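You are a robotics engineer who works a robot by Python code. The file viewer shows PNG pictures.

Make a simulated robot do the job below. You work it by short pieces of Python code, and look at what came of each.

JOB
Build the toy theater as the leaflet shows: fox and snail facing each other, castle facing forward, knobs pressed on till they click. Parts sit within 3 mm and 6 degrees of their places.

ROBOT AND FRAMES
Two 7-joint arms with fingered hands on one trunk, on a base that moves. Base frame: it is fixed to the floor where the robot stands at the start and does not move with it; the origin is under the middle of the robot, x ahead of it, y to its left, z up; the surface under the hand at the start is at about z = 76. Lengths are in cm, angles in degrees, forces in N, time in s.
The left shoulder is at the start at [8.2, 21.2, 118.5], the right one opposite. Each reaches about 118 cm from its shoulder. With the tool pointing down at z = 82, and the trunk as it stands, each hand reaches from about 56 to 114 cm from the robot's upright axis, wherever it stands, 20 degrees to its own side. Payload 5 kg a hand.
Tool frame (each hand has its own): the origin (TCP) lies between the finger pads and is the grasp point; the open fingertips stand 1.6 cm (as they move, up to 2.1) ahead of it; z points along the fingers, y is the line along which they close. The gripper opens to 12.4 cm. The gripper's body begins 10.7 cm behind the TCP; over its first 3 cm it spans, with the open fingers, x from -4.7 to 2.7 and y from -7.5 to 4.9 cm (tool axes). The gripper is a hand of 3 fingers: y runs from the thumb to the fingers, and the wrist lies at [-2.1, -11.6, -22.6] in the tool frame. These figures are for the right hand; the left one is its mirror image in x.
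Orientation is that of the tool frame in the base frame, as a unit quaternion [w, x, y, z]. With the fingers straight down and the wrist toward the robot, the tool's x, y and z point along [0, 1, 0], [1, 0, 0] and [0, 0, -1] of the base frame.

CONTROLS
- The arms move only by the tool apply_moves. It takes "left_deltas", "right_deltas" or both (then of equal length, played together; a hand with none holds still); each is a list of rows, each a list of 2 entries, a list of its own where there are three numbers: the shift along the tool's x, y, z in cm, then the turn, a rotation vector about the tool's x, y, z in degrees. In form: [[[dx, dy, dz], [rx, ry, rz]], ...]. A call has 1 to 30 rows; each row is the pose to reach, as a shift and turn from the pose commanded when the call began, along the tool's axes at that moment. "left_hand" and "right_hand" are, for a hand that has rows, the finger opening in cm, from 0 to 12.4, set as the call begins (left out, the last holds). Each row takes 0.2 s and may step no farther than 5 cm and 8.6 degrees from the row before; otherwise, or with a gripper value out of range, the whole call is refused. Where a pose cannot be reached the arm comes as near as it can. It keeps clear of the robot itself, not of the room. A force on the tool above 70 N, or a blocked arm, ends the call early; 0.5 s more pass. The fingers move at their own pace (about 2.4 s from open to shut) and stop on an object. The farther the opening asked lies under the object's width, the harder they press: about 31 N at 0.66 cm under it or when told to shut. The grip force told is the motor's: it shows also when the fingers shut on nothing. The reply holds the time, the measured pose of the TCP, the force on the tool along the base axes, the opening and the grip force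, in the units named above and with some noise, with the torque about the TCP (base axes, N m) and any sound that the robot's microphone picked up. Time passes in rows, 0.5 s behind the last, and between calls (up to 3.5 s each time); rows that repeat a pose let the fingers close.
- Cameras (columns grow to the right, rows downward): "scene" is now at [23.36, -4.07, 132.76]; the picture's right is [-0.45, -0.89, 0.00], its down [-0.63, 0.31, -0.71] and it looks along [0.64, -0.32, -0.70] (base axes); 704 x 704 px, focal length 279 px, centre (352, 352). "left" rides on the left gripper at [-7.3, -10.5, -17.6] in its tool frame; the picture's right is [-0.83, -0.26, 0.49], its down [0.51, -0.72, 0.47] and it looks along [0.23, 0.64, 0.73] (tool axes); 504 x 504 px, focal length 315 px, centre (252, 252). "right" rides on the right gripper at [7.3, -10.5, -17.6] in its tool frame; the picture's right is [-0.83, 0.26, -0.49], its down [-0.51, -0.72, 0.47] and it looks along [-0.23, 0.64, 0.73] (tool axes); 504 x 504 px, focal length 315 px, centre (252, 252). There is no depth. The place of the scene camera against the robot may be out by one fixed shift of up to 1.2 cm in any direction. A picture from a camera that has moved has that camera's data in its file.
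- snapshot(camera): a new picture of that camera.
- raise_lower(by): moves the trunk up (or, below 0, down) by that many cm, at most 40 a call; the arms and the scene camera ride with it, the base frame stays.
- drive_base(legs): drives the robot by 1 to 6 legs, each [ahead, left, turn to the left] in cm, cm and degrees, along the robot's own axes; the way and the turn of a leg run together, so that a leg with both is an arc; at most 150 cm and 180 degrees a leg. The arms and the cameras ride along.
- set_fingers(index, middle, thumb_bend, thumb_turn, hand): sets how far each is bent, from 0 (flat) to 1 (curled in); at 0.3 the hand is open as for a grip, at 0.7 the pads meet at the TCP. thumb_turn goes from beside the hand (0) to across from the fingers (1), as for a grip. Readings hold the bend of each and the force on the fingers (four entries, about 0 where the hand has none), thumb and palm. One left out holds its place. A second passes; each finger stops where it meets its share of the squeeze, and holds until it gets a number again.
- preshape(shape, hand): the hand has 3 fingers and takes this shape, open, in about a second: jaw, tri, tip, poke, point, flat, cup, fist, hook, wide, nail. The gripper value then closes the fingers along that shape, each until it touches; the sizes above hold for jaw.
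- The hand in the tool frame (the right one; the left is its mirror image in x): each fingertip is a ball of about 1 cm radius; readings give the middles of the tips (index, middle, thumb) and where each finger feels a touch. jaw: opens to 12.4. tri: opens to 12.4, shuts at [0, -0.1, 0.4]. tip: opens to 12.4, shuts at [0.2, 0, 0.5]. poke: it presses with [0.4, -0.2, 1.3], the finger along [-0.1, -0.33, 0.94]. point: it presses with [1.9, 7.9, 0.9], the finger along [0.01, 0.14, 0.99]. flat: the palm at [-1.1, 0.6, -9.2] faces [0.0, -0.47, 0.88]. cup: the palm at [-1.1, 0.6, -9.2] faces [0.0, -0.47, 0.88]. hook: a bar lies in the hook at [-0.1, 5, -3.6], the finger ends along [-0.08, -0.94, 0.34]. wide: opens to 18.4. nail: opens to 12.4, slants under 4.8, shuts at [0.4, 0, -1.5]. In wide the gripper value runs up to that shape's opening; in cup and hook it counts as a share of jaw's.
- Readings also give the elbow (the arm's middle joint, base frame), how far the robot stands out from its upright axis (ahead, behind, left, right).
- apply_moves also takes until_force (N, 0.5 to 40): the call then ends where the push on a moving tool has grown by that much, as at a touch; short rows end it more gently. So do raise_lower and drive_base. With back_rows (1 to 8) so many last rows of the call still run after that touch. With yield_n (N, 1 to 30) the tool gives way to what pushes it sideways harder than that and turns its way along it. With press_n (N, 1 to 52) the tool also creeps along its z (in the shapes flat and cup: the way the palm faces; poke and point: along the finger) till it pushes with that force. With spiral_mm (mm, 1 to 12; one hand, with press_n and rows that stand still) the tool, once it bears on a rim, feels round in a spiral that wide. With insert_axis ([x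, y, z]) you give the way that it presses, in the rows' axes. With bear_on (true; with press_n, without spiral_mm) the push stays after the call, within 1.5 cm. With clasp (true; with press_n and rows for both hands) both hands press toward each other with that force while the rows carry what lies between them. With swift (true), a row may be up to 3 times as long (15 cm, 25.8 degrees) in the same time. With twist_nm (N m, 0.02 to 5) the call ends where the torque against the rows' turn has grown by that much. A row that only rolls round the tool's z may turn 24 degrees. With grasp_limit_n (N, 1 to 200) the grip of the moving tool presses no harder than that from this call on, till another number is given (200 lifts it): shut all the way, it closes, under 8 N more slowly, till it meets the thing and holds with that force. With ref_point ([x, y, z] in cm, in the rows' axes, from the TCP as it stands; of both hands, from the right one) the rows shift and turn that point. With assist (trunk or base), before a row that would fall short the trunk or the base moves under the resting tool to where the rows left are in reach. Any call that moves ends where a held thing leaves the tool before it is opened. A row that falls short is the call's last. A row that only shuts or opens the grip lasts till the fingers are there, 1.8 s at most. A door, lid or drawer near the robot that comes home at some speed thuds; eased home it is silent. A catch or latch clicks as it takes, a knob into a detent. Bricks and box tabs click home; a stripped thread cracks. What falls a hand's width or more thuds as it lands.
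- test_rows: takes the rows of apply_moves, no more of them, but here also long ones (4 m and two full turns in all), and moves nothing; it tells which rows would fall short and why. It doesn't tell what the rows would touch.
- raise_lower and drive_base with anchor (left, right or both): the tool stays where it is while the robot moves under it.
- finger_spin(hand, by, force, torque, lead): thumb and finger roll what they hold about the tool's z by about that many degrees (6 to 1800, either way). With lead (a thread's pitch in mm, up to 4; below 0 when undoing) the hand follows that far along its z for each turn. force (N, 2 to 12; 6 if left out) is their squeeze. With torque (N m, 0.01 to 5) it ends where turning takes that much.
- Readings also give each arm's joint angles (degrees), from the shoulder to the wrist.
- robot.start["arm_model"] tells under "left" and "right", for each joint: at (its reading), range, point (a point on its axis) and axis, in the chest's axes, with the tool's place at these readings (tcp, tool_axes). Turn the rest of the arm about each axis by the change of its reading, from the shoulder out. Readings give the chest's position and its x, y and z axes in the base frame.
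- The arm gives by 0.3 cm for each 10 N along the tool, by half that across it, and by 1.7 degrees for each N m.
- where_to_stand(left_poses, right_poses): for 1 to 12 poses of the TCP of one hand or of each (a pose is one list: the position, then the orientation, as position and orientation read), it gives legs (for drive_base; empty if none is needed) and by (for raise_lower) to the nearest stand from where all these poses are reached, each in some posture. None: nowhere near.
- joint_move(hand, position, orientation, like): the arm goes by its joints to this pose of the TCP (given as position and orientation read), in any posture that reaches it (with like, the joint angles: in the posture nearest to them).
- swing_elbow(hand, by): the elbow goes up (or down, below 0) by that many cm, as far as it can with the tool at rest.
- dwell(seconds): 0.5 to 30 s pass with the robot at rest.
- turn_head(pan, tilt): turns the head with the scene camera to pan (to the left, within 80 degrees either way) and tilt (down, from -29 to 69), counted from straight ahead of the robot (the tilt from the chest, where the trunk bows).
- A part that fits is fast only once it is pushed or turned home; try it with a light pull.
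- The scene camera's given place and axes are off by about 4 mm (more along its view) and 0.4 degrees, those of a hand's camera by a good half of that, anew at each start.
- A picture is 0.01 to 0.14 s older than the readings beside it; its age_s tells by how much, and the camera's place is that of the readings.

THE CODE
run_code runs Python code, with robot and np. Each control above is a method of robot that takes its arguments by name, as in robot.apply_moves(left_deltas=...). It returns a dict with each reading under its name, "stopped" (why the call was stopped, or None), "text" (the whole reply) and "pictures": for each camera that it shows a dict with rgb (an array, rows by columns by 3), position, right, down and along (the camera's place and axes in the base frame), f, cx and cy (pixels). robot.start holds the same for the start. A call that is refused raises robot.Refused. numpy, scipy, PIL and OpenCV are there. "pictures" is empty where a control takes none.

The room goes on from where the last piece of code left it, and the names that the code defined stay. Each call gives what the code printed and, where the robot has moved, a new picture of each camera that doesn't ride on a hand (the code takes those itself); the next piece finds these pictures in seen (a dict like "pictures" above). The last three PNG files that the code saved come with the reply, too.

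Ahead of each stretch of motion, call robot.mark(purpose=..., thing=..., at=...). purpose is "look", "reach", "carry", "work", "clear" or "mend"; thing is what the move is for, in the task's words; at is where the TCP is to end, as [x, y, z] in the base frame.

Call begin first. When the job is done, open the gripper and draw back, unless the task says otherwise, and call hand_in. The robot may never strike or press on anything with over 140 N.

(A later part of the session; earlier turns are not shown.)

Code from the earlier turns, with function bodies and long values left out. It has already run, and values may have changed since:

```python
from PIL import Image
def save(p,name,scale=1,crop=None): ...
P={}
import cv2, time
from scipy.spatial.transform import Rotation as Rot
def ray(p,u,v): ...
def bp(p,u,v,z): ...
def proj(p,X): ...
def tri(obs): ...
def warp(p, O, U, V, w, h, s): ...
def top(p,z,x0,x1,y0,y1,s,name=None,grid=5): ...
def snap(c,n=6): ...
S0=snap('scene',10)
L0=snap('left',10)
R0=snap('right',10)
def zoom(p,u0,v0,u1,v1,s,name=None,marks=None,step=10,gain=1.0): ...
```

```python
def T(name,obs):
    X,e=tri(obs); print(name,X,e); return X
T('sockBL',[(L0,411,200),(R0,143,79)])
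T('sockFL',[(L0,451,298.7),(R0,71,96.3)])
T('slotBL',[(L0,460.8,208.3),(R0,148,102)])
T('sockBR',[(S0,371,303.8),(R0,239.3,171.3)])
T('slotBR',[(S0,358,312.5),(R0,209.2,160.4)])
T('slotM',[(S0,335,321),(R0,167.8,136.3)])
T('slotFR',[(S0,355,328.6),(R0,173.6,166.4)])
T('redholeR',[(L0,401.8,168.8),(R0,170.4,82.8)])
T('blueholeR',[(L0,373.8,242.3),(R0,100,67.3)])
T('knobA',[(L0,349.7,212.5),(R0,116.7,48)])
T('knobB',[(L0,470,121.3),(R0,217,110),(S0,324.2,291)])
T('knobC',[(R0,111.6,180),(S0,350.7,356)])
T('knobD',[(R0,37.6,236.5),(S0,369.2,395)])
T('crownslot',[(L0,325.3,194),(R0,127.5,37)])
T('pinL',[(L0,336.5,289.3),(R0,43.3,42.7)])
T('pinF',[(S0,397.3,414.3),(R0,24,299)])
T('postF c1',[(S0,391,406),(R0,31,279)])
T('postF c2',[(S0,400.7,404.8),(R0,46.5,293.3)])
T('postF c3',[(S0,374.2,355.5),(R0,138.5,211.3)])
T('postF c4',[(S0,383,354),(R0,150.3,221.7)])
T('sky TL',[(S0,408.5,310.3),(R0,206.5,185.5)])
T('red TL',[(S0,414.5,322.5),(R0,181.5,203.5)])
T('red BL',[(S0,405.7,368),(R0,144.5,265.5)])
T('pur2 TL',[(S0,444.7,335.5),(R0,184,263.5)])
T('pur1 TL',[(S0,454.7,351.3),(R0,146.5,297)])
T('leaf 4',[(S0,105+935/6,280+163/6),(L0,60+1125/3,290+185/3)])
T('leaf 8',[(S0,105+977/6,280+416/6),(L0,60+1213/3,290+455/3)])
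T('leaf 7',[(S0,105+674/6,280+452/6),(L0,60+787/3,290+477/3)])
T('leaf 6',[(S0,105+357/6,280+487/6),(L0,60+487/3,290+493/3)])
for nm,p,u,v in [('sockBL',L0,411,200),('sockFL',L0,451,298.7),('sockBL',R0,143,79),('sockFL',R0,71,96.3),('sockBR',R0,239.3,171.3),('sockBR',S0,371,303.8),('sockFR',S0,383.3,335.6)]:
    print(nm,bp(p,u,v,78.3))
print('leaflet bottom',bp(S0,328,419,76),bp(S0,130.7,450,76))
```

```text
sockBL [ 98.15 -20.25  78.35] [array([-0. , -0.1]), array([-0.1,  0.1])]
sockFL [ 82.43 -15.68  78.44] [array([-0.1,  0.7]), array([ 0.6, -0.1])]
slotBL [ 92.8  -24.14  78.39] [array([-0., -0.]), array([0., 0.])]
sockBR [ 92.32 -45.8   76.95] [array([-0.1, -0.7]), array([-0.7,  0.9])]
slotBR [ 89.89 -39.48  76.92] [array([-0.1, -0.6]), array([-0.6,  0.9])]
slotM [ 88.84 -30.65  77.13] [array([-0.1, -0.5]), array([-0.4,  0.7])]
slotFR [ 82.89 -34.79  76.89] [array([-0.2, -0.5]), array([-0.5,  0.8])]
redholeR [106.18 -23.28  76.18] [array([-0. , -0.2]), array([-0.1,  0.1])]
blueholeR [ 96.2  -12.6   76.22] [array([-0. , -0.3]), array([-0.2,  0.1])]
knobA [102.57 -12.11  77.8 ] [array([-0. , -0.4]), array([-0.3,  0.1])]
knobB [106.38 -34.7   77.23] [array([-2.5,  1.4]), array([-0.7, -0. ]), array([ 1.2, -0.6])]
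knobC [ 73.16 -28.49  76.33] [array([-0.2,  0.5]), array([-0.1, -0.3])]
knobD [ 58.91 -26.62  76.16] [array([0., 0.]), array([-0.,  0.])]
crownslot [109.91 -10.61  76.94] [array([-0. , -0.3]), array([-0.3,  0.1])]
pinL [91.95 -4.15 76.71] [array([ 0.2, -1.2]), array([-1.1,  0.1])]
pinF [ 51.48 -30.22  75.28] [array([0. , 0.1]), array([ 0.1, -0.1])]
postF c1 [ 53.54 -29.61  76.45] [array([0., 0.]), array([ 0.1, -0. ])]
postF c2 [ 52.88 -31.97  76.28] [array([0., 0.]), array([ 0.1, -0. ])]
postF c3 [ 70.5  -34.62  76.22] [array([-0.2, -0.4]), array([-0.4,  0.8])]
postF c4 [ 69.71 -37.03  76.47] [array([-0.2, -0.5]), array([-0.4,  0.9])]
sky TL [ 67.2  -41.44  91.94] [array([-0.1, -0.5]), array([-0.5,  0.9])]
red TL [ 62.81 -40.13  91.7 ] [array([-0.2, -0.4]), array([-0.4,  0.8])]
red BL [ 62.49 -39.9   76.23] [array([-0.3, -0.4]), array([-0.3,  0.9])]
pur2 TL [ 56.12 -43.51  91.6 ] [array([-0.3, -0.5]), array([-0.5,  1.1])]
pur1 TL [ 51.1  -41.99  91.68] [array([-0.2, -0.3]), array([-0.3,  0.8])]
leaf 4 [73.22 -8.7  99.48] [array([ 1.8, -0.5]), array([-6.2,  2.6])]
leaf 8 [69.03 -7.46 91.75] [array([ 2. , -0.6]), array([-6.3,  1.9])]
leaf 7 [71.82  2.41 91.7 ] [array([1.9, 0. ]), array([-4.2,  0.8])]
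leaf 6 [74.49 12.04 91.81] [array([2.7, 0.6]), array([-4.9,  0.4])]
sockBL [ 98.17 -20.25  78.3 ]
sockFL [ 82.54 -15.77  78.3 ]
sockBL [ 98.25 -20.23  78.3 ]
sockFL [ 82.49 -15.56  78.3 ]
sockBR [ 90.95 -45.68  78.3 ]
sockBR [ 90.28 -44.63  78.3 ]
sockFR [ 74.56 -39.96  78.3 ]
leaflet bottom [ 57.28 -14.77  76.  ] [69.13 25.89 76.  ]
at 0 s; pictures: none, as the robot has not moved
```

```python
from scipy.optimize import least_squares
def adj(p,x):
    q=dict(p); Rm=Rot.from_rotvec(np.radians(x[3:6])).as_matrix()
    q['position']=np.array(p['position'])+x[:3]
    for k in ['right','down','along']: q[k]=Rm@np.array(p[k])
    return q
known=[(bp(R0,239.3,171.3,78.35),(371,303.8)),(bp(R0,209.2,160.4,78.35),(358,312.5)),(bp(R0,167.8,136.3,78.35),(335,321)),(bp(R0,173.6,166.4,78.35),(355,328.6))]
pairs=[[(R0,217,110),(L0,470,121.3),(324.2,291)],[(R0,111.6,180),(350.7,356)],[(R0,37.6,236.5),(369.2,395)],[(R0,31,279),(391,406)],[(R0,46.5,293.3),(400.7,404.8)],[(R0,138.5,211.3),(374.2,355.5)],[(R0,150.3,221.7),(383,354)],[(R0,206.5,185.5),(408.5,310.3)],[(R0,181.5,203.5),(414.5,322.5)],[(R0,184,263.5),(444.7,335.5)],[(R0,146.5,297),(454.7,351.3)],
[(L0,60+1125/3,290+185/3),(105+935/6,280+163/6)],[(L0,60+1213/3,290+455/3),(105+977/6,280+416/6)],[(L0,60+787/3,290+477/3),(105+674/6,280+452/6)],[(L0,60+487/3,290+493/3),(105+357/6,280+487/6)]]
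def res(x):
    q=adj(S0,x); r=[]
    for X,uv in known: r+=list(proj(q,X)-uv)
    for pr in pairs:
        obs=pr[:-1]+[(q,)+pr[-1]]
        X,_=tri(obs)
        for p,u,v in obs: r+=list(proj(p,X)-[u,v])
    r+=list(x[:3]/2)+list(x[3:]/0.8)
    return np.array(r)
so=least_squares(res,np.zeros(6)); print(so.x, np.std(so.fun))
S0c=adj(S0,so.x)
for pr in pairs: print(tri(pr[:-1]+[(S0c,)+pr[-1]]))
pts=np.array([tri(pr[:-1]+[(S0c,)+pr[-1]])[0] for pr in pairs[-4:]])
c=pts.mean(0); n=np.linalg.svd(pts-c)[2][2]; print('normal',n)
def bpp(p,u,v,c,n):
    d=ray(p,u,v);o=np.array(p['position']);return o+d*((c-o)@n)/(d@n)
print('leaf corners',bpp(S0c,312.5,286.7,c,n),bpp(S0c,328,419,c,n),bpp(S0c,130.7,450,c,n),bpp(L0,71,384,c,n))
TH=np.radians(-16.0); EA=np.array([np.cos(TH),np.sin(TH),0]); EB=np.array([-np.sin(TH),np.cos(TH),0]); C0=np.array([86.7,-30.67,0])
def st(X): X=np.asarray(X,float)-C0; return np.stack([X@EA,X@EB,X[...,2]],-1)
def ts(a,b,z): return C0+EA*a+EB*b+np.array([0,0,z])
def tops(p,z,a0,a1,b0,b1,s,name=None,grid=5,gain=1):
    im=warp(p,ts(a1,b1,z),-EB,-EA,b1-b0,a1-a0,s).copy()
    im=np.clip(im.astype(float)*gain,0,255).astype(np.uint8)
    if grid:
        for x in np.arange(np.ceil(a0/grid)*grid,a1,grid):
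            j=int(round((a1-x)*s)); cv2.line(im,(0,j),(8,j),(255,255,255),1); cv2.putText(im,'%g'%x,(10,j+4),0,0.4,(255,255,255),1)
            for y in np.arange(np.ceil(b0/grid)*grid,b1,grid):
                i=int(round((b1-y)*s)); cv2.drawMarker(im,(i,j),(255,255,255),0,5,1)
        for y in np.arange(np.ceil(b0/grid)*grid,b1,grid):
            i=int(round((b1-y)*s)); cv2.line(im,(i,0),(i,8),(255,255,255),1); cv2.putText(im,'%g'%y,(i-10,20),0,0.4,(255,255,255),1)
    if name: Image.fromarray(im).save(name)
    return im
tops(S0c,77.5,-45,30,-55,60,11,'a.png');tops(L0,76.3,-45,30,-55,60,11,'b.png');tops(R0,78.35,-45,30,-55,60,11,'c.png')
```

```text
[ 0.1  -0.6  -0.24 -0.54 -0.08  0.18] 0.18127059331838577
(array([106.09, -34.89,  77.56]), [array([ 0.1, -0.2]), array([-0.1, -0. ]), array([0. , 0.2])])
(array([ 72.16, -28.87,  77.68]), [array([0., 0.]), array([-0., -0.])])
(array([ 58.27, -27.09,  77.54]), [array([ 0.1, -0.2]), array([0. , 0.1])])
(array([ 53.04, -30.  ,  77.88]), [array([ 0.1, -0.1]), array([0. , 0.1])])
(array([ 52.38, -32.29,  77.77]), [array([ 0.1, -0.1]), array([0. , 0.1])])
(array([ 69.51, -34.83,  77.7 ]), [array([-0.1,  0.3]), array([-0.1, -0.1])])
(array([ 68.71, -37.16,  77.99]), [array([-0.1,  0.3]), array([-0.1, -0.1])])
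(array([ 66.38, -41.43,  92.92]), [array([ 0.2, -0.2]), array([0. , 0.1])])
(array([ 62.08, -40.16,  92.71]), [array([ 0.2, -0.2]), array([0.1, 0.1])])
(array([ 55.48, -43.41,  92.76]), [array([-0.1,  0.2]), array([-0. , -0.1])])
(array([ 50.63, -41.94,  92.83]), [array([-0. ,  0.2]), array([-0., -0.])])
(array([73.22, -9.07, 99.45]), [array([-0., -0.]), array([-0.,  0.])])
(array([69.01, -7.87, 91.79]), [array([-0.2,  0. ]), array([0.1, 0. ])])
(array([71.73,  1.93, 91.84]), [array([ 0.7, -0.2]), array([-0.3,  0. ])])
(array([74.33, 11.44, 92.  ]), [array([-0.5,  0. ]), array([0.3, 0.1])])
normal [-0.84  0.23  0.49]
leaf corners [ 71.85 -19.89 102.06] [ 57.52 -15.8   75.88] [68.61 24.51 76.3 ] [ 82.61  19.45 102.35]
at 0 s; pictures: a.png, b.png, c.png
```

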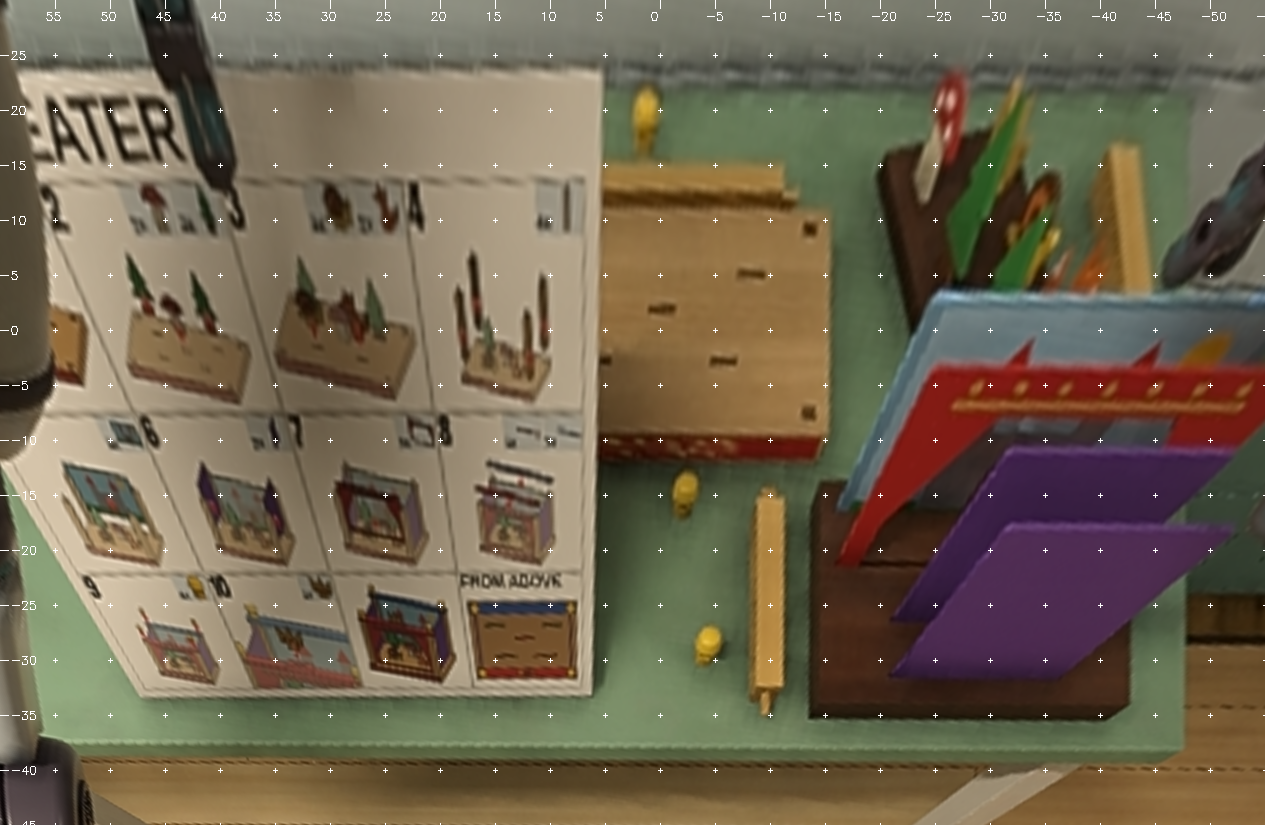

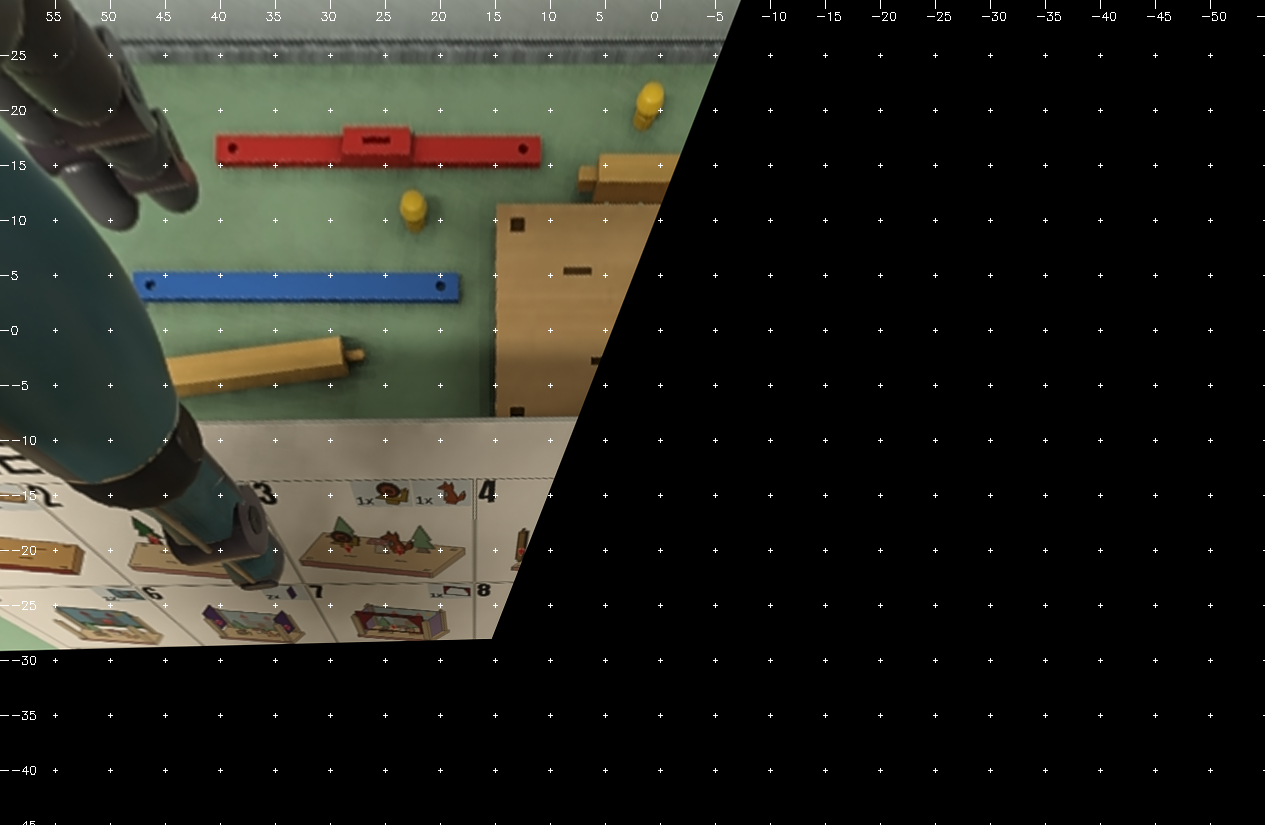

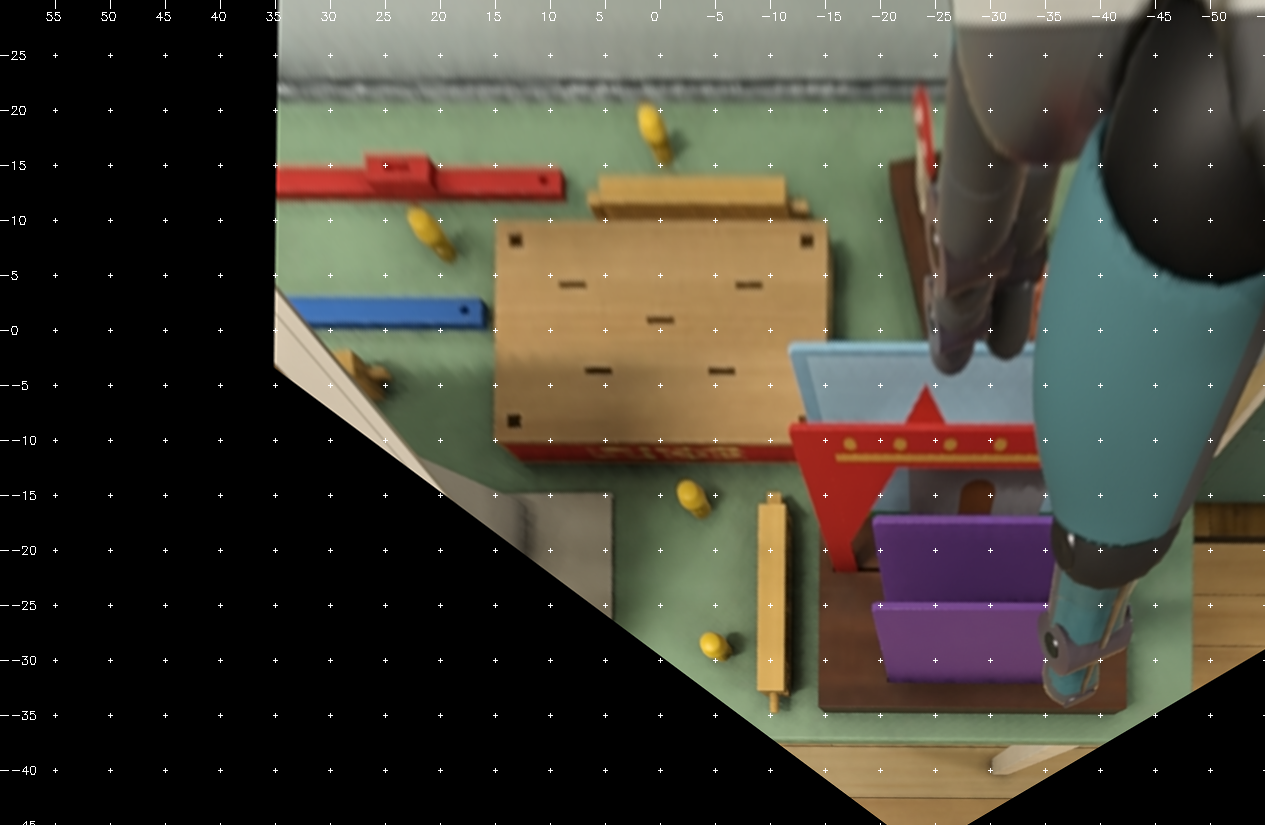

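```python
AM=robot.start['arm_model']
def q2R(q): return Rot.from_quat([q[1],q[2],q[3],q[0]]).as_matrix()
def R2q(Rm): x=Rot.from_matrix(Rm).as_quat(); return [float(x[3]),float(x[0]),float(x[1]),float(x[2])]
def rv(v): return Rot.from_rotvec(np.radians(np.asarray(v,float))).as_matrix()
def rod(k,t):
    K=np.array([[0,-k[2],k[1]],[k[2],0,-k[0]],[-k[1],k[0],0]]); return np.eye(3)+np.sin(t)*K+(1-np.cos(t))*K@K
MD={h:dict(at=np.array(AM[h]['at']),P=np.array(AM[h]['point']),A=np.array(AM[h]['axis'])/np.linalg.norm(AM[h]['axis'],axis=1)[:,None],rng=np.array(AM[h]['range']),tcp=np.array(AM[h]['tcp']),R=np.array(AM[h]['tool_axes']).T) for h in AM}
def fk(h,q,chest):
    m=MD[h]; Rm=chest[1].copy(); t=chest[0].copy(); pts=[];axs=[]
    for i in range(7):
        pts.append(Rm@m['P'][i]+t); axs.append(Rm@m['A'][i])
        Ri=rod(m['A'][i],np.radians(q[i]-m['at'][i]))
        t=t+Rm@(m['P'][i]-Ri@m['P'][i]); Rm=Rm@Ri
    return Rm@m['tcp']+t, Rm@m['R'], np.array(pts), np.array(axs)
def chest_of(r): return (np.array(r['chest position'],float),np.array(r['chest axes'],float).T)
r0=robot.start
for h in ['left','right']:
    p,Rm,pts,axs=fk(h,r0[h+'_joint angles'],chest_of(r0)); print(h,p,r0[h+'_position']); print(Rm); print(pts); print('tool frame',(pts-p)@Rm); print(axs@Rm)
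print(r0['text'])
```

```text
left [ 79.    -0.07 103.64] [78.8, 0.02, 103.56]
[[ 0.  1. -0.]
 [ 1. -0.  0.]
 [ 0. -0. -1.]]
[[  8.28  12.73 118.52]
 [  8.28  21.11 118.52]
 [ 20.03  23.58 110.66]
 [ 49.39  27.35  94.59]
 [ 57.41  19.35 103.77]
 [ 67.43   2.06 126.18]
 [ 70.74   2.06 121.79]]
tool frame [[ 12.78 -70.73 -14.88]
 [ 21.16 -70.73 -14.88]
 [ 23.63 -58.98  -7.02]
 [ 27.41 -29.63   9.05]
 [ 19.42 -21.6   -0.13]
 [  2.13 -11.58 -22.54]
 [  2.13  -8.27 -18.15]]
[[-1.    0.   -0.  ]
 [ 0.    0.56 -0.83]
 [-0.17 -0.82 -0.55]
 [-0.82 -0.19  0.54]
 [ 0.58 -0.33  0.75]
 [-0.78 -0.5   0.38]
 [ 0.   -0.6  -0.8 ]]
right [ 49.08 -48.61 101.23] [48.92, -48.51, 101.22]
[[ 0.  1.  0.]
 [ 1. -0. -0.]
 [-0.  0. -1.]]
[[  8.28 -12.86 118.52]
 [  8.28 -21.23 118.52]
 [  7.53 -29.12 130.49]
 [  8.67 -49.34 157.4 ]
 [ 19.21 -51.61 147.58]
 [ 37.49 -50.73 123.77]
 [ 40.81 -50.73 119.39]]
tool frame [[ 35.73 -40.79 -17.37]
 [ 27.36 -40.79 -17.36]
 [ 19.46 -41.53 -29.32]
 [ -0.79 -40.35 -56.21]
 [ -3.04 -29.82 -46.38]
 [ -2.14 -11.57 -22.55]
 [ -2.14  -8.26 -18.16]]
[[-1.    0.    0.  ]
 [-0.   -1.    0.06]
 [-0.55 -0.05 -0.83]
 [ 0.66  0.58 -0.47]
 [ 0.03  0.61  0.79]
 [-0.26  0.77 -0.58]
 [-0.    0.6   0.8 ]]
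t: 0.0
left_position: [78.8, 0.02, 103.56]
left_orientation: [0.001, 0.707, 0.707, 0.001]
left_contact_force: [-0.1, -0.6, 0.1]
left_ft_torque: [-0.04, 0.0, -0.02]
left_finger_gap: 12.36
left_grasp_force: 0.0
left_shape: jaw
left_bend: [0.3, 0.3, 0.3, 0.97]
left_finger forces: [0.0, 0.1, 0.0, 0.0, 0.0, 0.0]
left_fingertips: [[-0.82, 7.1, 0.38], [1.63, 7.1, 0.51], [0.0, -7.21, 0.14]]
left_joint angles: [87.2, 9.9, -34.0, 103.6, 20.3, -113.3, 38.8]
left_elbow: [49.27, 27.53, 94.78]
right_position: [48.92, -48.51, 101.22]
right_orientation: [0.0, 0.707, 0.707, 0.0]
right_contact_force: [-0.1, 0.2, 0.1]
right_ft_torque: [0.02, 0.01, 0.01]
right_finger_gap: 12.36
right_grasp_force: 0.0
right_shape: jaw
right_bend: [0.3, 0.3, 0.3, 0.97]
right_finger forces: [0.0, 0.0, 0.0, 0.0, 0.1, 0.0]
right_fingertips: [[0.84, 7.1, 0.39], [-1.55, 7.24, 0.47], [-0.05, -7.14, 0.2]]
right_joint angles: [34.6, 146.7, -37.7, 135.2, 56.3, -1.8, 75.1]
right_elbow: [8.72, -49.46, 157.35]
trunk travel left (down, up): [-37.9, 18.4]
robot x, y, heading: [0.22, -0.26, -0.1]
stands out: [88.5, 27.7, 35.4, 60.2]
chest position: [6.57, -0.06, 119.55]
chest axes: [[0.8573, 0.0, -0.5148], [0.0, 1.0, 0.0], [0.5148, 0.0, 0.8573]]
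head pan, tilt: [-26.5, 44.7]
at 0 s; pictures: none, as the robot has not moved
```

```python
mk=[]
for h in ['left','right']:
    p,Rm,pts,axs=fk(h,r0[h+'_joint angles'],chest_of(r0))
    mk+=list(proj(S0c,pts[3:]))+[proj(S0c,p)]+list(proj(S0c,np.array(r0[h+'_fingertips'])@Rm.T+p))
mk.append(proj(S0c,L0['position'])); mk.append(proj(S0c,R0['position']))
print(np.array(mk))
zoom(S0,0,60,330,640,2.2,'a.png',marks=mk,step=20);zoom(S0,440,110,704,370,4,'b.png',marks=mk,step=20)
```

```text
[[    7.37   526.99]
 [   50.34   405.34]
 [  116.39   157.92]
 [  139.     194.54]
 [  202.62   285.42]
 [  203.99   270.15]
 [  191.75   273.18]
 [  207.04   305.45]
 [ -694.89   847.  ]
 [ 6941.05 -3003.23]
 [  678.12   196.61]
 [  617.98   227.82]
 [  499.68   313.57]
 [  468.8    297.32]
 [  476.98   294.5 ]
 [  531.85   336.94]
 [  221.04   195.48]
 [  585.71   254.77]]
at 0 s; pictures: a.png, b.png
```

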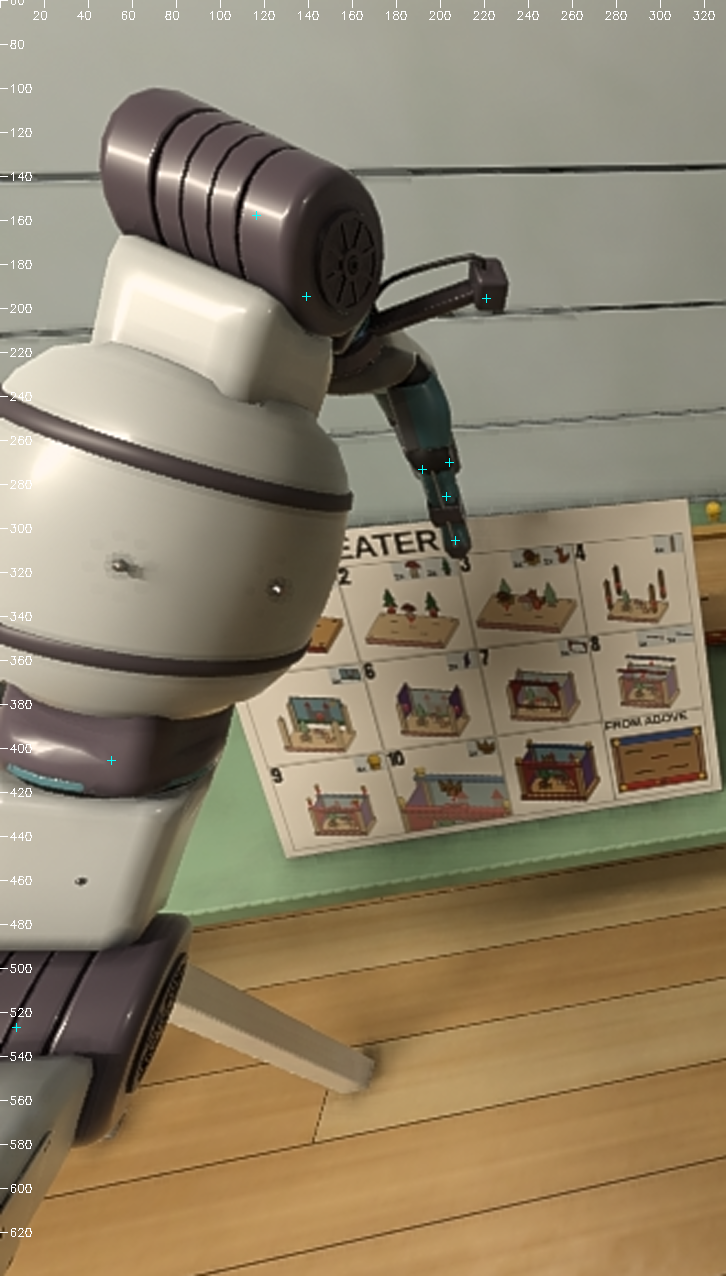

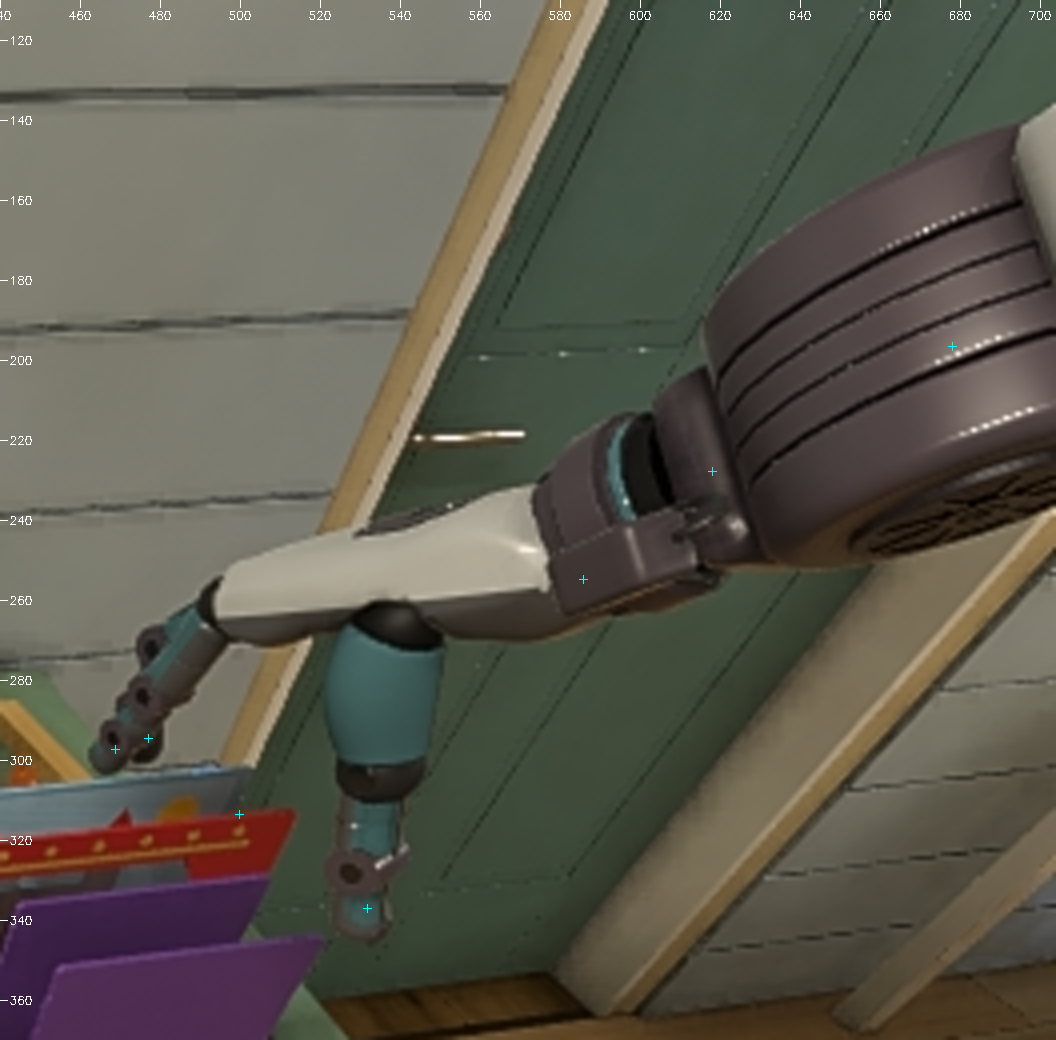

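```python
EZ=np.array([0,0,1.])
def SR(): return np.stack([EA,EB,EZ],1)
def tool_R(yaw=0,lean=0,tilt=0):
    # stage-frame based: yaw 0 -> y=+a, x=+b, z=down. lean about tool y, tilt about tool x
    R0_=np.array([[0,1,0],[1,0,0],[0,0,-1.]])
    return SR()@rv([0,0,yaw])@R0_@rv([0,lean,0])@rv([tilt,0,0])
def ik(h,p,Rt,q0,chest,it=60,qref=None):
    m=MD[h]; q=np.array(q0,float); lo,hi=m['rng'][:,0]+1,m['rng'][:,1]-1
    for k in range(it):
        pc,Rc,pts,axs=fk(h,q,chest)
        e=np.r_[p-pc,20*Rot.from_matrix(Rt@Rc.T).as_rotvec()]
        if np.linalg.norm(e)<0.01: break
        J=np.r_[np.cross(axs,pc-pts).T,20*axs.T]
        n=np.linalg.norm(e); 
        if n>12: e=e*12/n
        w=np.ones(7)
        for _ in range(3):
            Jw=J*w; dq=w*(Jw.T@np.linalg.solve(Jw@Jw.T+1.0*np.eye(6),e))
            qn=q+np.degrees(dq); bad=((qn<lo)&(dq<0)&(q<=lo+1e-6))|((qn>hi)&(dq>0)&(q>=hi-1e-6))
            if not bad.any(): break
            w[bad]=0
        q=np.clip(qn,lo,hi)
    return q,np.linalg.norm(e)
def box(c,hs,Rm=np.eye(3)): return (np.array(c,float),np.array(hs,float),Rm)
ENV={'table':box([-6,5,74],[30.5,54,1.9]),'wall':box([36,0,100],[10,200,100]),
 'leaflet':box([-24.6,27,89],[0.6,21.2,15.3],rv([0,29.5,0])),'lstand':box([-22,27,82],[8,15,7]),
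 'stage':box([0,0,77.1],[10,15,1.25]),'prack':box([-24.5,-28.5,76.8],[10.5,14.3,0.9]),
 'sky':box([-16.8,-28.5,85],[0.3,12.6,7.9]),'red':box([-21.8,-28.5,85],[0.3,12.6,7.9]),'pur2':box([-26.8,-28.5,85],[0.3,7.6,7.9]),'pur1':box([-31.8,-28.5,85],[0.3,7.6,7.9])}
def sdf(Xs,b):
    d=np.abs((Xs-b[0])@b[2])-b[1]; return np.linalg.norm(np.maximum(d,0),axis=-1)+np.minimum(d.max(-1),0)
def seg(a,b,r1,r2,n): 
    t=np.linspace(0,1,n)[:,None]; return np.c_[np.array(a)*(1-t)+np.array(b)*t, r1*(1-t)+r2*t]
def hand_sph(h,gap=3):
    g=gap/2+1
    S=[seg([0,-g,0.4],[0,-g*0.75-2.2,-3],1.05,1.35,4),seg([0,-g*0.75-2.2,-3],[0,-4.4,-9],1.5,2.2,5),
       seg([0.85,g,0.45],[0.85,g*0.8+2,-2],1.0,1.1,3),seg([0.85,g*0.8+2,-2],[0.85,4,-6.5],1.15,1.2,4),
       seg([-1.6,g,0.5],[-1.6,g*0.8+2,-2],1.0,1.1,3),seg([-1.6,g*0.8+2,-2],[-1.6,4,-6.5],1.15,1.2,4),
       seg([-0.4,2,-8.5],[-1,-5,-14],3,3.3,5),seg([-1,-5,-14],[-2.1,-8.3,-18.2],3.3,4.2,3),seg([0,-8,-17],[7.3,-10.5,-17.8],1.2,1.2,5),np.array([[7.3,-11,-18.3,2.6]])]
    S=np.vstack(S)
    if h=='left': S[:,0]*=-1
    return S
def arm_sph(h,q,chest):
    p,Rm,pts,axs=fk(h,q,chest); w=pts[5]; e=pts[3]; f=pts[4]; d=(w-f)/np.linalg.norm(w-f)
    return np.vstack([seg(w-axs[5]*3.5,w+axs[5]*3.5,5.3,5.3,3),seg(w-d*6,w-d*11,5.5,6,2),seg(w-d*17,w-d*21,8,8,2),seg(f,e,6,7.5,3),seg(e,pts[2],7,7,5)])
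def clear(h,q,chest,gap=3,env=None,skip=()):
    env=env or ENV
    p,Rm,_,_=fk(h,q,chest); H=hand_sph(h,gap); H=np.c_[H[:,:3]@Rm.T+p,H[:,3]]; A=arm_sph(h,q,chest)
    out=[]
    for S in (H,A):
        Xs=st(S[:,:3]); out.append(min((round(float((sdf(Xs,b)-S[:,3]).min()),1),k) for k,b in env.items() if k not in skip))
    return out
rng_=np.random.default_rng(0)
def sols(h,p,Rt,chest,n=25):
    m=MD[h]; out=[]
    for i in range(n):
        q0=m['rng'][:,0]+(m['rng'][:,1]-m['rng'][:,0])*(0.1+0.8*rng_.random(7))
        q,e=ik(h,p,Rt,q0,chest)
        if e<0.05: out.append(q)
    return out
def margin(h,q): m=MD[h]; return np.minimum(q-m['rng'][:,0],m['rng'][:,1]-q).min()
def chest_at(a,b,head,dz=0,dx=0,pitch=31):
    Rz=SR()@rv([0,0,head]); return (ts(a,b,0)+Rz@np.array([6.57+dx,0,119.55+dz]),Rz@rv([0,pitch,0]))
print(clear('left',r0['left_joint angles'],chest_of(r0),12),clear('right',r0['right_joint angles'],chest_of(r0),12))
r=robot.test_rows(right_deltas=[[[0,10,0],[0,0,0]],[[20,35,10],[0,0,60]]]); print(r)
print(robot.where_to_stand(right_poses=[list(ts(8,-28,84))+R2q(tool_R(90)),list(ts(-29,-4,78))+R2q(tool_R(0)),list(ts(18,1,78))+R2q(tool_R(0))],left_poses=[list(ts(16,25,78))+R2q(tool_R(0)),list(ts(-4,33,78))+R2q(tool_R(180))]))
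```

```text
[(3.6, 'leaflet'), (13.0, 'lstand')] [(7.1, 'pur2'), (26.1, 'pur1')]
{'stopped': None, 'text': 'every row is in reach\nright fingertips at the last pose, as now bent (base frame): [[88.3, -34.2, 90.8], [86.2, -35.6, 90.7], [80.4, -22.3, 91.0]]', 'every row is in reach': '', 'right fingertips at the last pose, as now bent (base frame)': [[88.3, -34.2, 90.8], [86.2, -35.6, 90.7], [80.4, -22.3, 91.0]], 'pictures': {}}
{'stopped': None, 'text': 'legs: [[30.0, -30.0, 0.0]]\nby: 10.0', 'legs': [[30.0, -30.0, 0.0]], 'by': 10.0, 'pictures': {}}
at 0 s; pictures: scene
```

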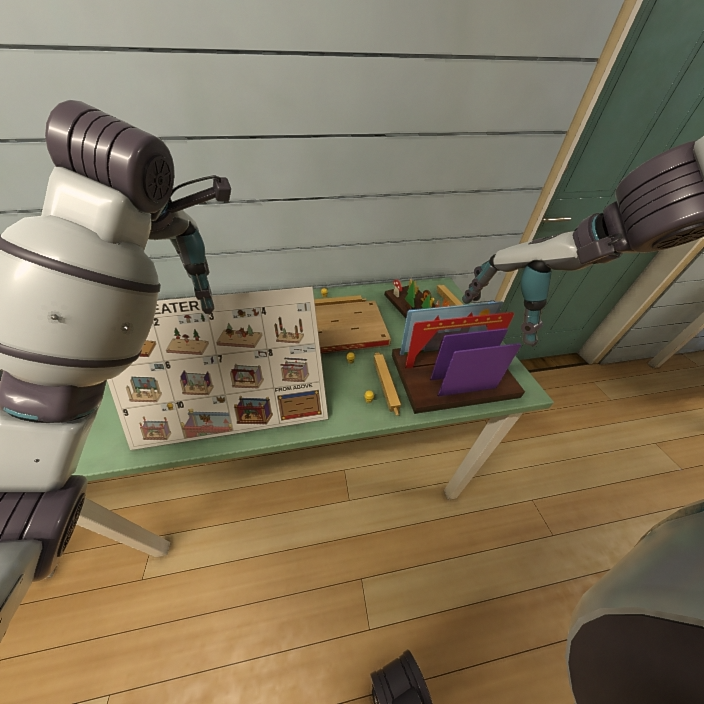

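```python
KP=[('right','fig105',(8,-28,85),(105,0)),('right','fig-75',(8,-28,85),(-75,0)),('right','slot',(4,8,86),(0,0)),('right','P1',(-28,-10.2,77.5),(-90,30)),('right','FRxd',(-8.2,-13.2,92),(90,-60)),('right','FRxu',(-8.2,-13.2,92),(-90,60)),
('right','P4',(4,-42,77.5),(-90,30)),('right','BR',(8.2,-13.2,91),(0,60)),('right','P2',(13.5,-6,77.5),(0,0)),('right','pur1',(-32,-28.5,91),(0,0)),('right','pur1up',(-32,-28.5,100),(0,0)),
('right','backup',(8.2,0,110),(0,0)),('right','frontup',(-8.2,0,110),(0,0)),('right','sideR',(0,-13.2,110),(90,0)),('right','sideL',(0,13.2,110),(90,0)),('right','sideL-',(0,13.2,93),(-90,0)),('right','knobD',(-29,-4,78),(0,0)),('right','knobB',(18,1,78),(0,0)),
('left','P3',(-3,32,77.5),(186,-30)),('left','P3b',(-3,32,77.5),(-174,0)),('left','FL',(-8.2,13.2,91),(180,60)),('left','blue',(4,33,77),(0,0)),('left','red',(16,25,77.5),(0,0)),('left','knobA',(10,22,78),(-60,0)),('left','beam',(8.2,0,96),(0,0)),('left','BLside',(8.2,13.2,91),(0,-45))]
def evalstand(ch,KP,n=14):
    for h,nm,X,o in KP:
        ss=sols(h,ts(*X),tool_R(*o),ch,n)
        ss=[(clear(h,q,ch),q) for q in ss]
        if not ss: print('  ',nm,'NONE'); continue
        ss.sort(key=lambda s:-min(s[0][1][0],6)-0.2*min(margin(h,s[1]),25))
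        c,q=ss[0]; print('  ',nm,len(ss),c,np.round(q),'m',round(margin(h,q)),'elb',np.round(st(fk(h,q,ch)[2][3])))
t0=time.time()
for a,dz in [(-82,15),(-72,15)]:
    print(a,dz); evalstand(chest_at(a,0,0,dz,-2,20),KP)
print(time.time()-t0)
```

```text
-82 15
   fig105 NONE
   fig-75 12 [(7.6, 'table'), (9.5, 'sky')] [ 83.  26. -73.  61.  32. -95. 109.] m 20 elb [-35. -39. 115.]
   slot 8 [(6.1, 'stage'), (2.8, 'leaflet')] [ 74.  12. -65.  75.  22. -73.  57.] m 35 elb [-36. -28. 108.]
   P1 11 [(-0.6, 'table'), (9.6, 'lstand')] [  13.    1.  -31.  114.  -50. -100.  118.] m 15 elb [-78. -20.  86.]
   FRxd 10 [(-0.6, 'pur2'), (5.4, 'pur1')] [ 58.  54. -62. 113.  27. -22. -38.] m 31 elb [-56. -58. 111.]
   FRxu 11 [(0.2, 'sky'), (3.9, 'leaflet')] [ 27.   0. -25. 108. -56. -81. 129.] m 23 elb [-66. -20.  87.]
   P4 9 [(-0.6, 'table'), (0.1, 'sky')] [ 72.  42. -76.  76.  18. -78. 147.] m 25 elb [-45. -51. 111.]
   BR 10 [(10.0, 'stage'), (6.7, 'sky')] [  97.   40. -112.   67.   23.   19.  131.] m 35 elb [-38. -49. 124.]
   P2 5 [(-0.7, 'stage'), (5.7, 'sky')] [  86.   17.  -88.   53. -138.   46. -125.] m 26 elb [-33. -31. 115.]
   pur1 11 [(-0.2, 'pur2'), (18.2, 'pur1')] [   9.   38.   -2.  139. -157.   85. -152.] m 5 elb [-79. -50.  96.]
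   pur1up NONE
   backup 4 [(12.6, 'wall'), (21.5, 'wall')] [113.  24. -97.  81.  61. -67.  65.] m 47 elb [-30. -37. 136.]
   frontup 8 [(10.1, 'leaflet'), (24.0, 'leaflet')] [ 119.   32. -102.  110.   57.  -74.   85.] m 34 elb [-34. -44. 139.]
   sideR 10 [(19.7, 'wall'), (16.7, 'wall')] [102.  37. -77.  74. -68.  74. 123.] m 41 elb [-36. -47. 129.]
   sideL 5 [(16.4, 'leaflet'), (16.0, 'wall')] [ 91.  10. -56.  66.  84. -81. -42.] m 33 elb [-30. -26. 120.]
   sideL- 8 [(11.9, 'lstand'), (9.6, 'leaflet')] [ 100.  -11. -100.   42.   67. -108.  143.] m 7 elb [-30.  -8. 125.]
   knobD 7 [(0.6, 'table'), (11.3, 'pur1')] [ 23.  22. -39. 123.  -7. -83.  44.] m 21 elb [-70. -37.  89.]
   knobB 9 [(0.6, 'table'), (7.4, 'sky')] [  85.    1.  -79.   30. -137.   43. -137.] m 24 elb [-32. -19. 114.]
   P3 NONE
   P3b 9 [(0.1, 'table'), (3.5, 'leaflet')] [ 96.  -3. 130.  25.  50.  97. -11.] m 17 elb [-30.  21. 120.]
   FL 7 [(1.7, 'lstand'), (5.2, 'leaflet')] [ 104.   30. -124.   55.  -11.   92.  -19.] m 23 elb [-33.  42. 127.]
   blue 8 [(-0.4, 'table'), (-2.3, 'leaflet')] [  96.   44. -112.   75. -132.   31. -117.] m 32 elb [-40.  52. 124.]
   red 9 [(0.1, 'table'), (3.1, 'leaflet')] [ 101.   23. -127.   48. -100.   23. -133.] m 20 elb [-31.  37. 124.]
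   knobA 5 [(0.6, 'table'), (5.1, 'leaflet')] [102.  -5. 140.  40.  96.  60.  69.] m 7 elb [-28.  20. 125.]
   beam 7 [(12.6, 'wall'), (13.1, 'leaflet')] [ 113.   19. -115.   78.   59.  -52.   76.] m 32 elb [-29.  34. 135.]
   BLside 7 [(10.2, 'stage'), (4.1, 'leaflet')] [ 105.   39. -119.   73.  -13.    8.  163.] m 9 elb [-37.  49. 129.]
-72 15
   fig105 10 [(7.6, 'table'), (7.2, 'wall')] [ 84.  38. -73.  56. -70.  80.  85.] m 35 elb [-29. -48. 117.]
   fig-75 8 [(7.6, 'table'), (14.9, 'wall')] [ 106.   34. -117.   83. -120.   85.  -45.] m 30 elb [-24. -45. 129.]
   slot 10 [(6.2, 'stage'), (2.5, 'leaflet')] [ 73.  19. -72.  93.  21. -80.  68.] m 35 elb [-28. -34. 107.]
   P1 10 [(-0.6, 'table'), (9.8, 'lstand')] [  3.   5. -36. 123. 126. 101. -58.] m 14 elb [-77. -23.  87.]
   FRxd 11 [(-0.6, 'pur2'), (5.3, 'pur2')] [ 40.  57. -50. 126.  19. -27. -36.] m 18 elb [-54. -60. 108.]
   FRxu 9 [(0.2, 'sky'), (4.0, 'leaflet')] [ 19.   7. -32. 119. -57. -88. 133.] m 25 elb [-63. -25.  86.]
   P4 9 [(-0.6, 'table'), (-0.2, 'sky')] [  70.   52.  -82.   93. -162.   83.  -23.] m 2 elb [-40. -57. 114.]
   BR 14 [(10.0, 'stage'), (6.5, 'sky')] [  95.   50. -109.   87.   37.   10.  111.] m 38 elb [-34. -56. 124.]
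   P2 7 [(-0.7, 'stage'), (8.1, 'sky')] [ 88.  27. -97.  77.  35. -52.  74.] m 50 elb [-25. -39. 117.]
   pur1 NONE
   pur1up NONE
   backup 7 [(12.6, 'wall'), (21.5, 'wall')] [100.  29. -78.  99.  48. -84.  68.] m 31 elb [-23. -42. 127.]
   frontup 6 [(10.1, 'leaflet'), (24.1, 'leaflet')] [110.  36. -91. 124.  52. -88.  89.] m 20 elb [-25. -46. 134.]
   sideR 11 [(19.7, 'wall'), (16.4, 'wall')] [111.  48. -93.  94. 119. -62. -51.] m 45 elb [-31. -54. 134.]
   sideL 5 [(16.4, 'leaflet'), (15.5, 'wall')] [ 86.  16. -56.  88.  82. -81. -29.] m 34 elb [-22. -32. 116.]
   sideL- 1 [(11.9, 'lstand'), (11.4, 'leaflet')] [ 100.   -3.  -99.   68.   72. -113.  161.] m 2 elb [-19. -15. 125.]
   knobD 6 [(0.6, 'table'), (10.7, 'pur1')] [ -3.  -1. -22. 132. -20. -75.  16.] m 12 elb [-81. -19.  89.]
   knobB 9 [(0.6, 'table'), (7.0, 'sky')] [ 80.  16. -80.  64.  31. -57.  61.] m 39 elb [-25. -31. 111.]
   P3 11 [(-0.6, 'table'), (7.6, 'leaflet')] [ 102.   19. -135.   57.  116.  -93. -134.] m 12 elb [-20.  34. 125.]
   P3b 8 [(0.1, 'table'), (10.5, 'wall')] [108. -13. 140.  63.  43.  78. -24.] m 7 elb [-19.  13. 130.]
   FL 10 [(1.7, 'lstand'), (8.0, 'leaflet')] [ 111.   39. -131.   79.  -11.   79.  -20.] m 16 elb [-26.  49. 132.]
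   blue 13 [(-0.4, 'table'), (-0.6, 'leaflet')] [ 103.   51. -125.   93.   31.  -33.   85.] m 22 elb [-34.  57. 128.]
   red 8 [(0.1, 'table'), (5.4, 'leaflet')] [ 103.   35. -124.   74.   48.  -31.   76.] m 23 elb [-25.  46. 127.]
   knobA 9 [(0.6, 'table'), (10.1, 'leaflet')] [111. -12. 142.  69. 106.  62.  49.] m 5 elb [-18.  13. 132.]
   beam 7 [(12.6, 'wall'), (12.9, 'leaflet')] [ 109.   27. -108.   96.   48.  -64.   85.] m 39 elb [-22.  40. 132.]
   BLside 11 [(10.2, 'stage'), (4.6, 'leaflet')] [ 105.   49. -119.   92.   39.   -3.  106.] m 28 elb [-32.  55. 129.]
30.352461338043213
at 0 s; pictures: none, as the robot has not moved
```

```python
LAST=robot.start
def upd(r):
    global LAST
    if 'right_position' in r: LAST=r
    return r
def pose(h,r=None):
    r=r or LAST; return np.array(r[h+'_position'],float),q2R(r[h+'_orientation'])
robot.mark(purpose='reach',thing='mushroom',at=[float(v) for v in ts(10,-25,100)])
r=upd(robot.raise_lower(by=15)); print(r['text'])
```

```text
t: 2.4
left_position: [79.15, -0.14, 118.58]
left_orientation: [0.002, 0.708, 0.706, 0.002]
left_contact_force: [0.2, -0.1, 0.4]
left_ft_torque: [0.02, 0.06, 0.01]
left_finger_gap: 12.36
left_grasp_force: 0.0
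left_shape: jaw
left_bend: [0.3, 0.3, 0.3, 0.97]
left_finger forces: [0.0, 0.0, 0.0, 0.0, 0.0, 0.1]
left_fingertips: [[-0.82, 7.1, 0.38], [1.63, 7.1, 0.51], [0.0, -7.21, 0.14]]
left_joint angles: [69.0, 3.4, -27.2, 95.6, 11.3, -109.2, 29.0]
left_elbow: [43.83, 22.18, 109.25]
right_position: [49.09, -48.49, 116.04]
right_orientation: [0.001, 0.707, 0.707, 0.001]
right_contact_force: [0.2, 0.3, 0.8]
right_ft_torque: [0.02, 0.02, 0.0]
right_finger_gap: 12.37
right_grasp_force: 0.0
right_shape: jaw
right_bend: [0.3, 0.3, 0.3, 0.97]
right_finger forces: [0.0, 0.0, 0.0, 0.0, 0.1, 0.1]
right_fingertips: [[0.84, 7.1, 0.39], [-1.55, 7.24, 0.47], [-0.05, -7.14, 0.2]]
right_joint angles: [13.0, 142.2, -30.7, 130.4, 67.2, -5.7, 65.9]
right_elbow: [7.32, -52.03, 171.29]
trunk travel left (down, up): [-52.9, 3.4]
robot x, y, heading: [0.23, -0.27, -0.1]
stands out: [88.6, 26.0, 29.9, 62.5]
chest position: [1.4, -0.09, 135.01]
chest axes: [[0.9678, 0.0002, -0.2517], [0.0, 1.0, 0.0005], [0.2517, -0.0005, 0.9678]]
head pan, tilt: [-26.5, 44.7]
at 2 s; pictures: scene
```

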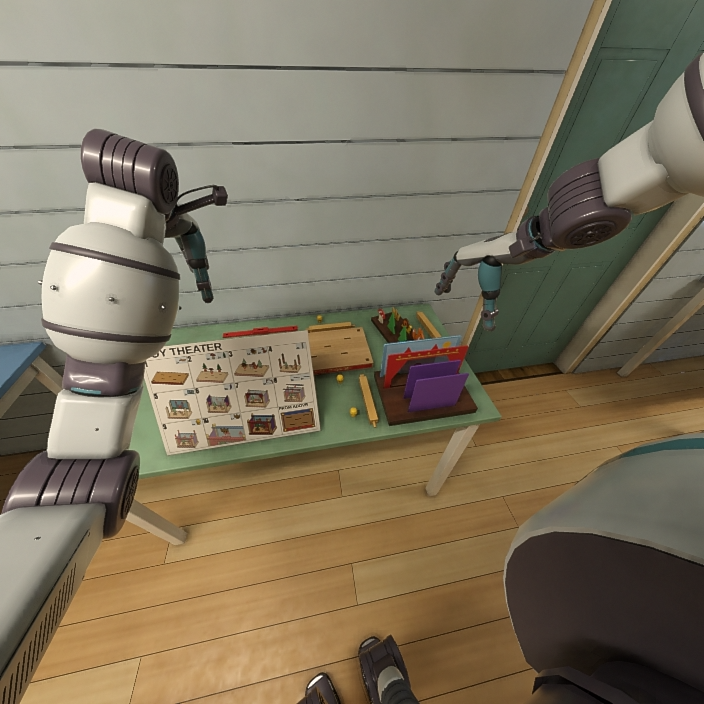

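```python
S1=snap('scene',6);L1=snap('left',6);R1=snap('right',6)
print({k:v for k,v in S1.items() if k!='rgb'})
def chest_at2(a,b,head,ch=(1.2,135.0,14.6)):
    Rz=SR()@rv([0,0,head]); return (ts(a,b,0)+Rz@np.array([ch[0],0,ch[1]]),Rz@rv([0,ch[2],0]))
for a in (-72,-70):
    ch=chest_at2(a,0,0)
    print(clear('left',LAST['left_joint angles'],ch,12),clear('right',LAST['right_joint angles'],ch,12))
save(L1,'a.png',2);save(R1,'b.png',2);zoom(S1,360,290,450,350,12,'c.png')
```

```text
{'position': array([ 15.48,  -4.15, 150.43]), 'right': array([-0.45, -0.89,  0.  ]), 'down': array([-0.63,  0.31, -0.71]), 'along': array([ 0.63, -0.32, -0.7 ]), 'f': 278.8, 'cx': 352.0, 'cy': 352.0, 'age_s': 0.035}
[(10.4, 'wall'), (4.9, 'leaflet')] [(22.6, 'sky'), (40.6, 'pur1')]
[(8.4, 'wall'), (3.3, 'leaflet')] [(22.7, 'sky'), (40.4, 'pur1')]
at 2 s; pictures: a.png, b.png, c.png
```

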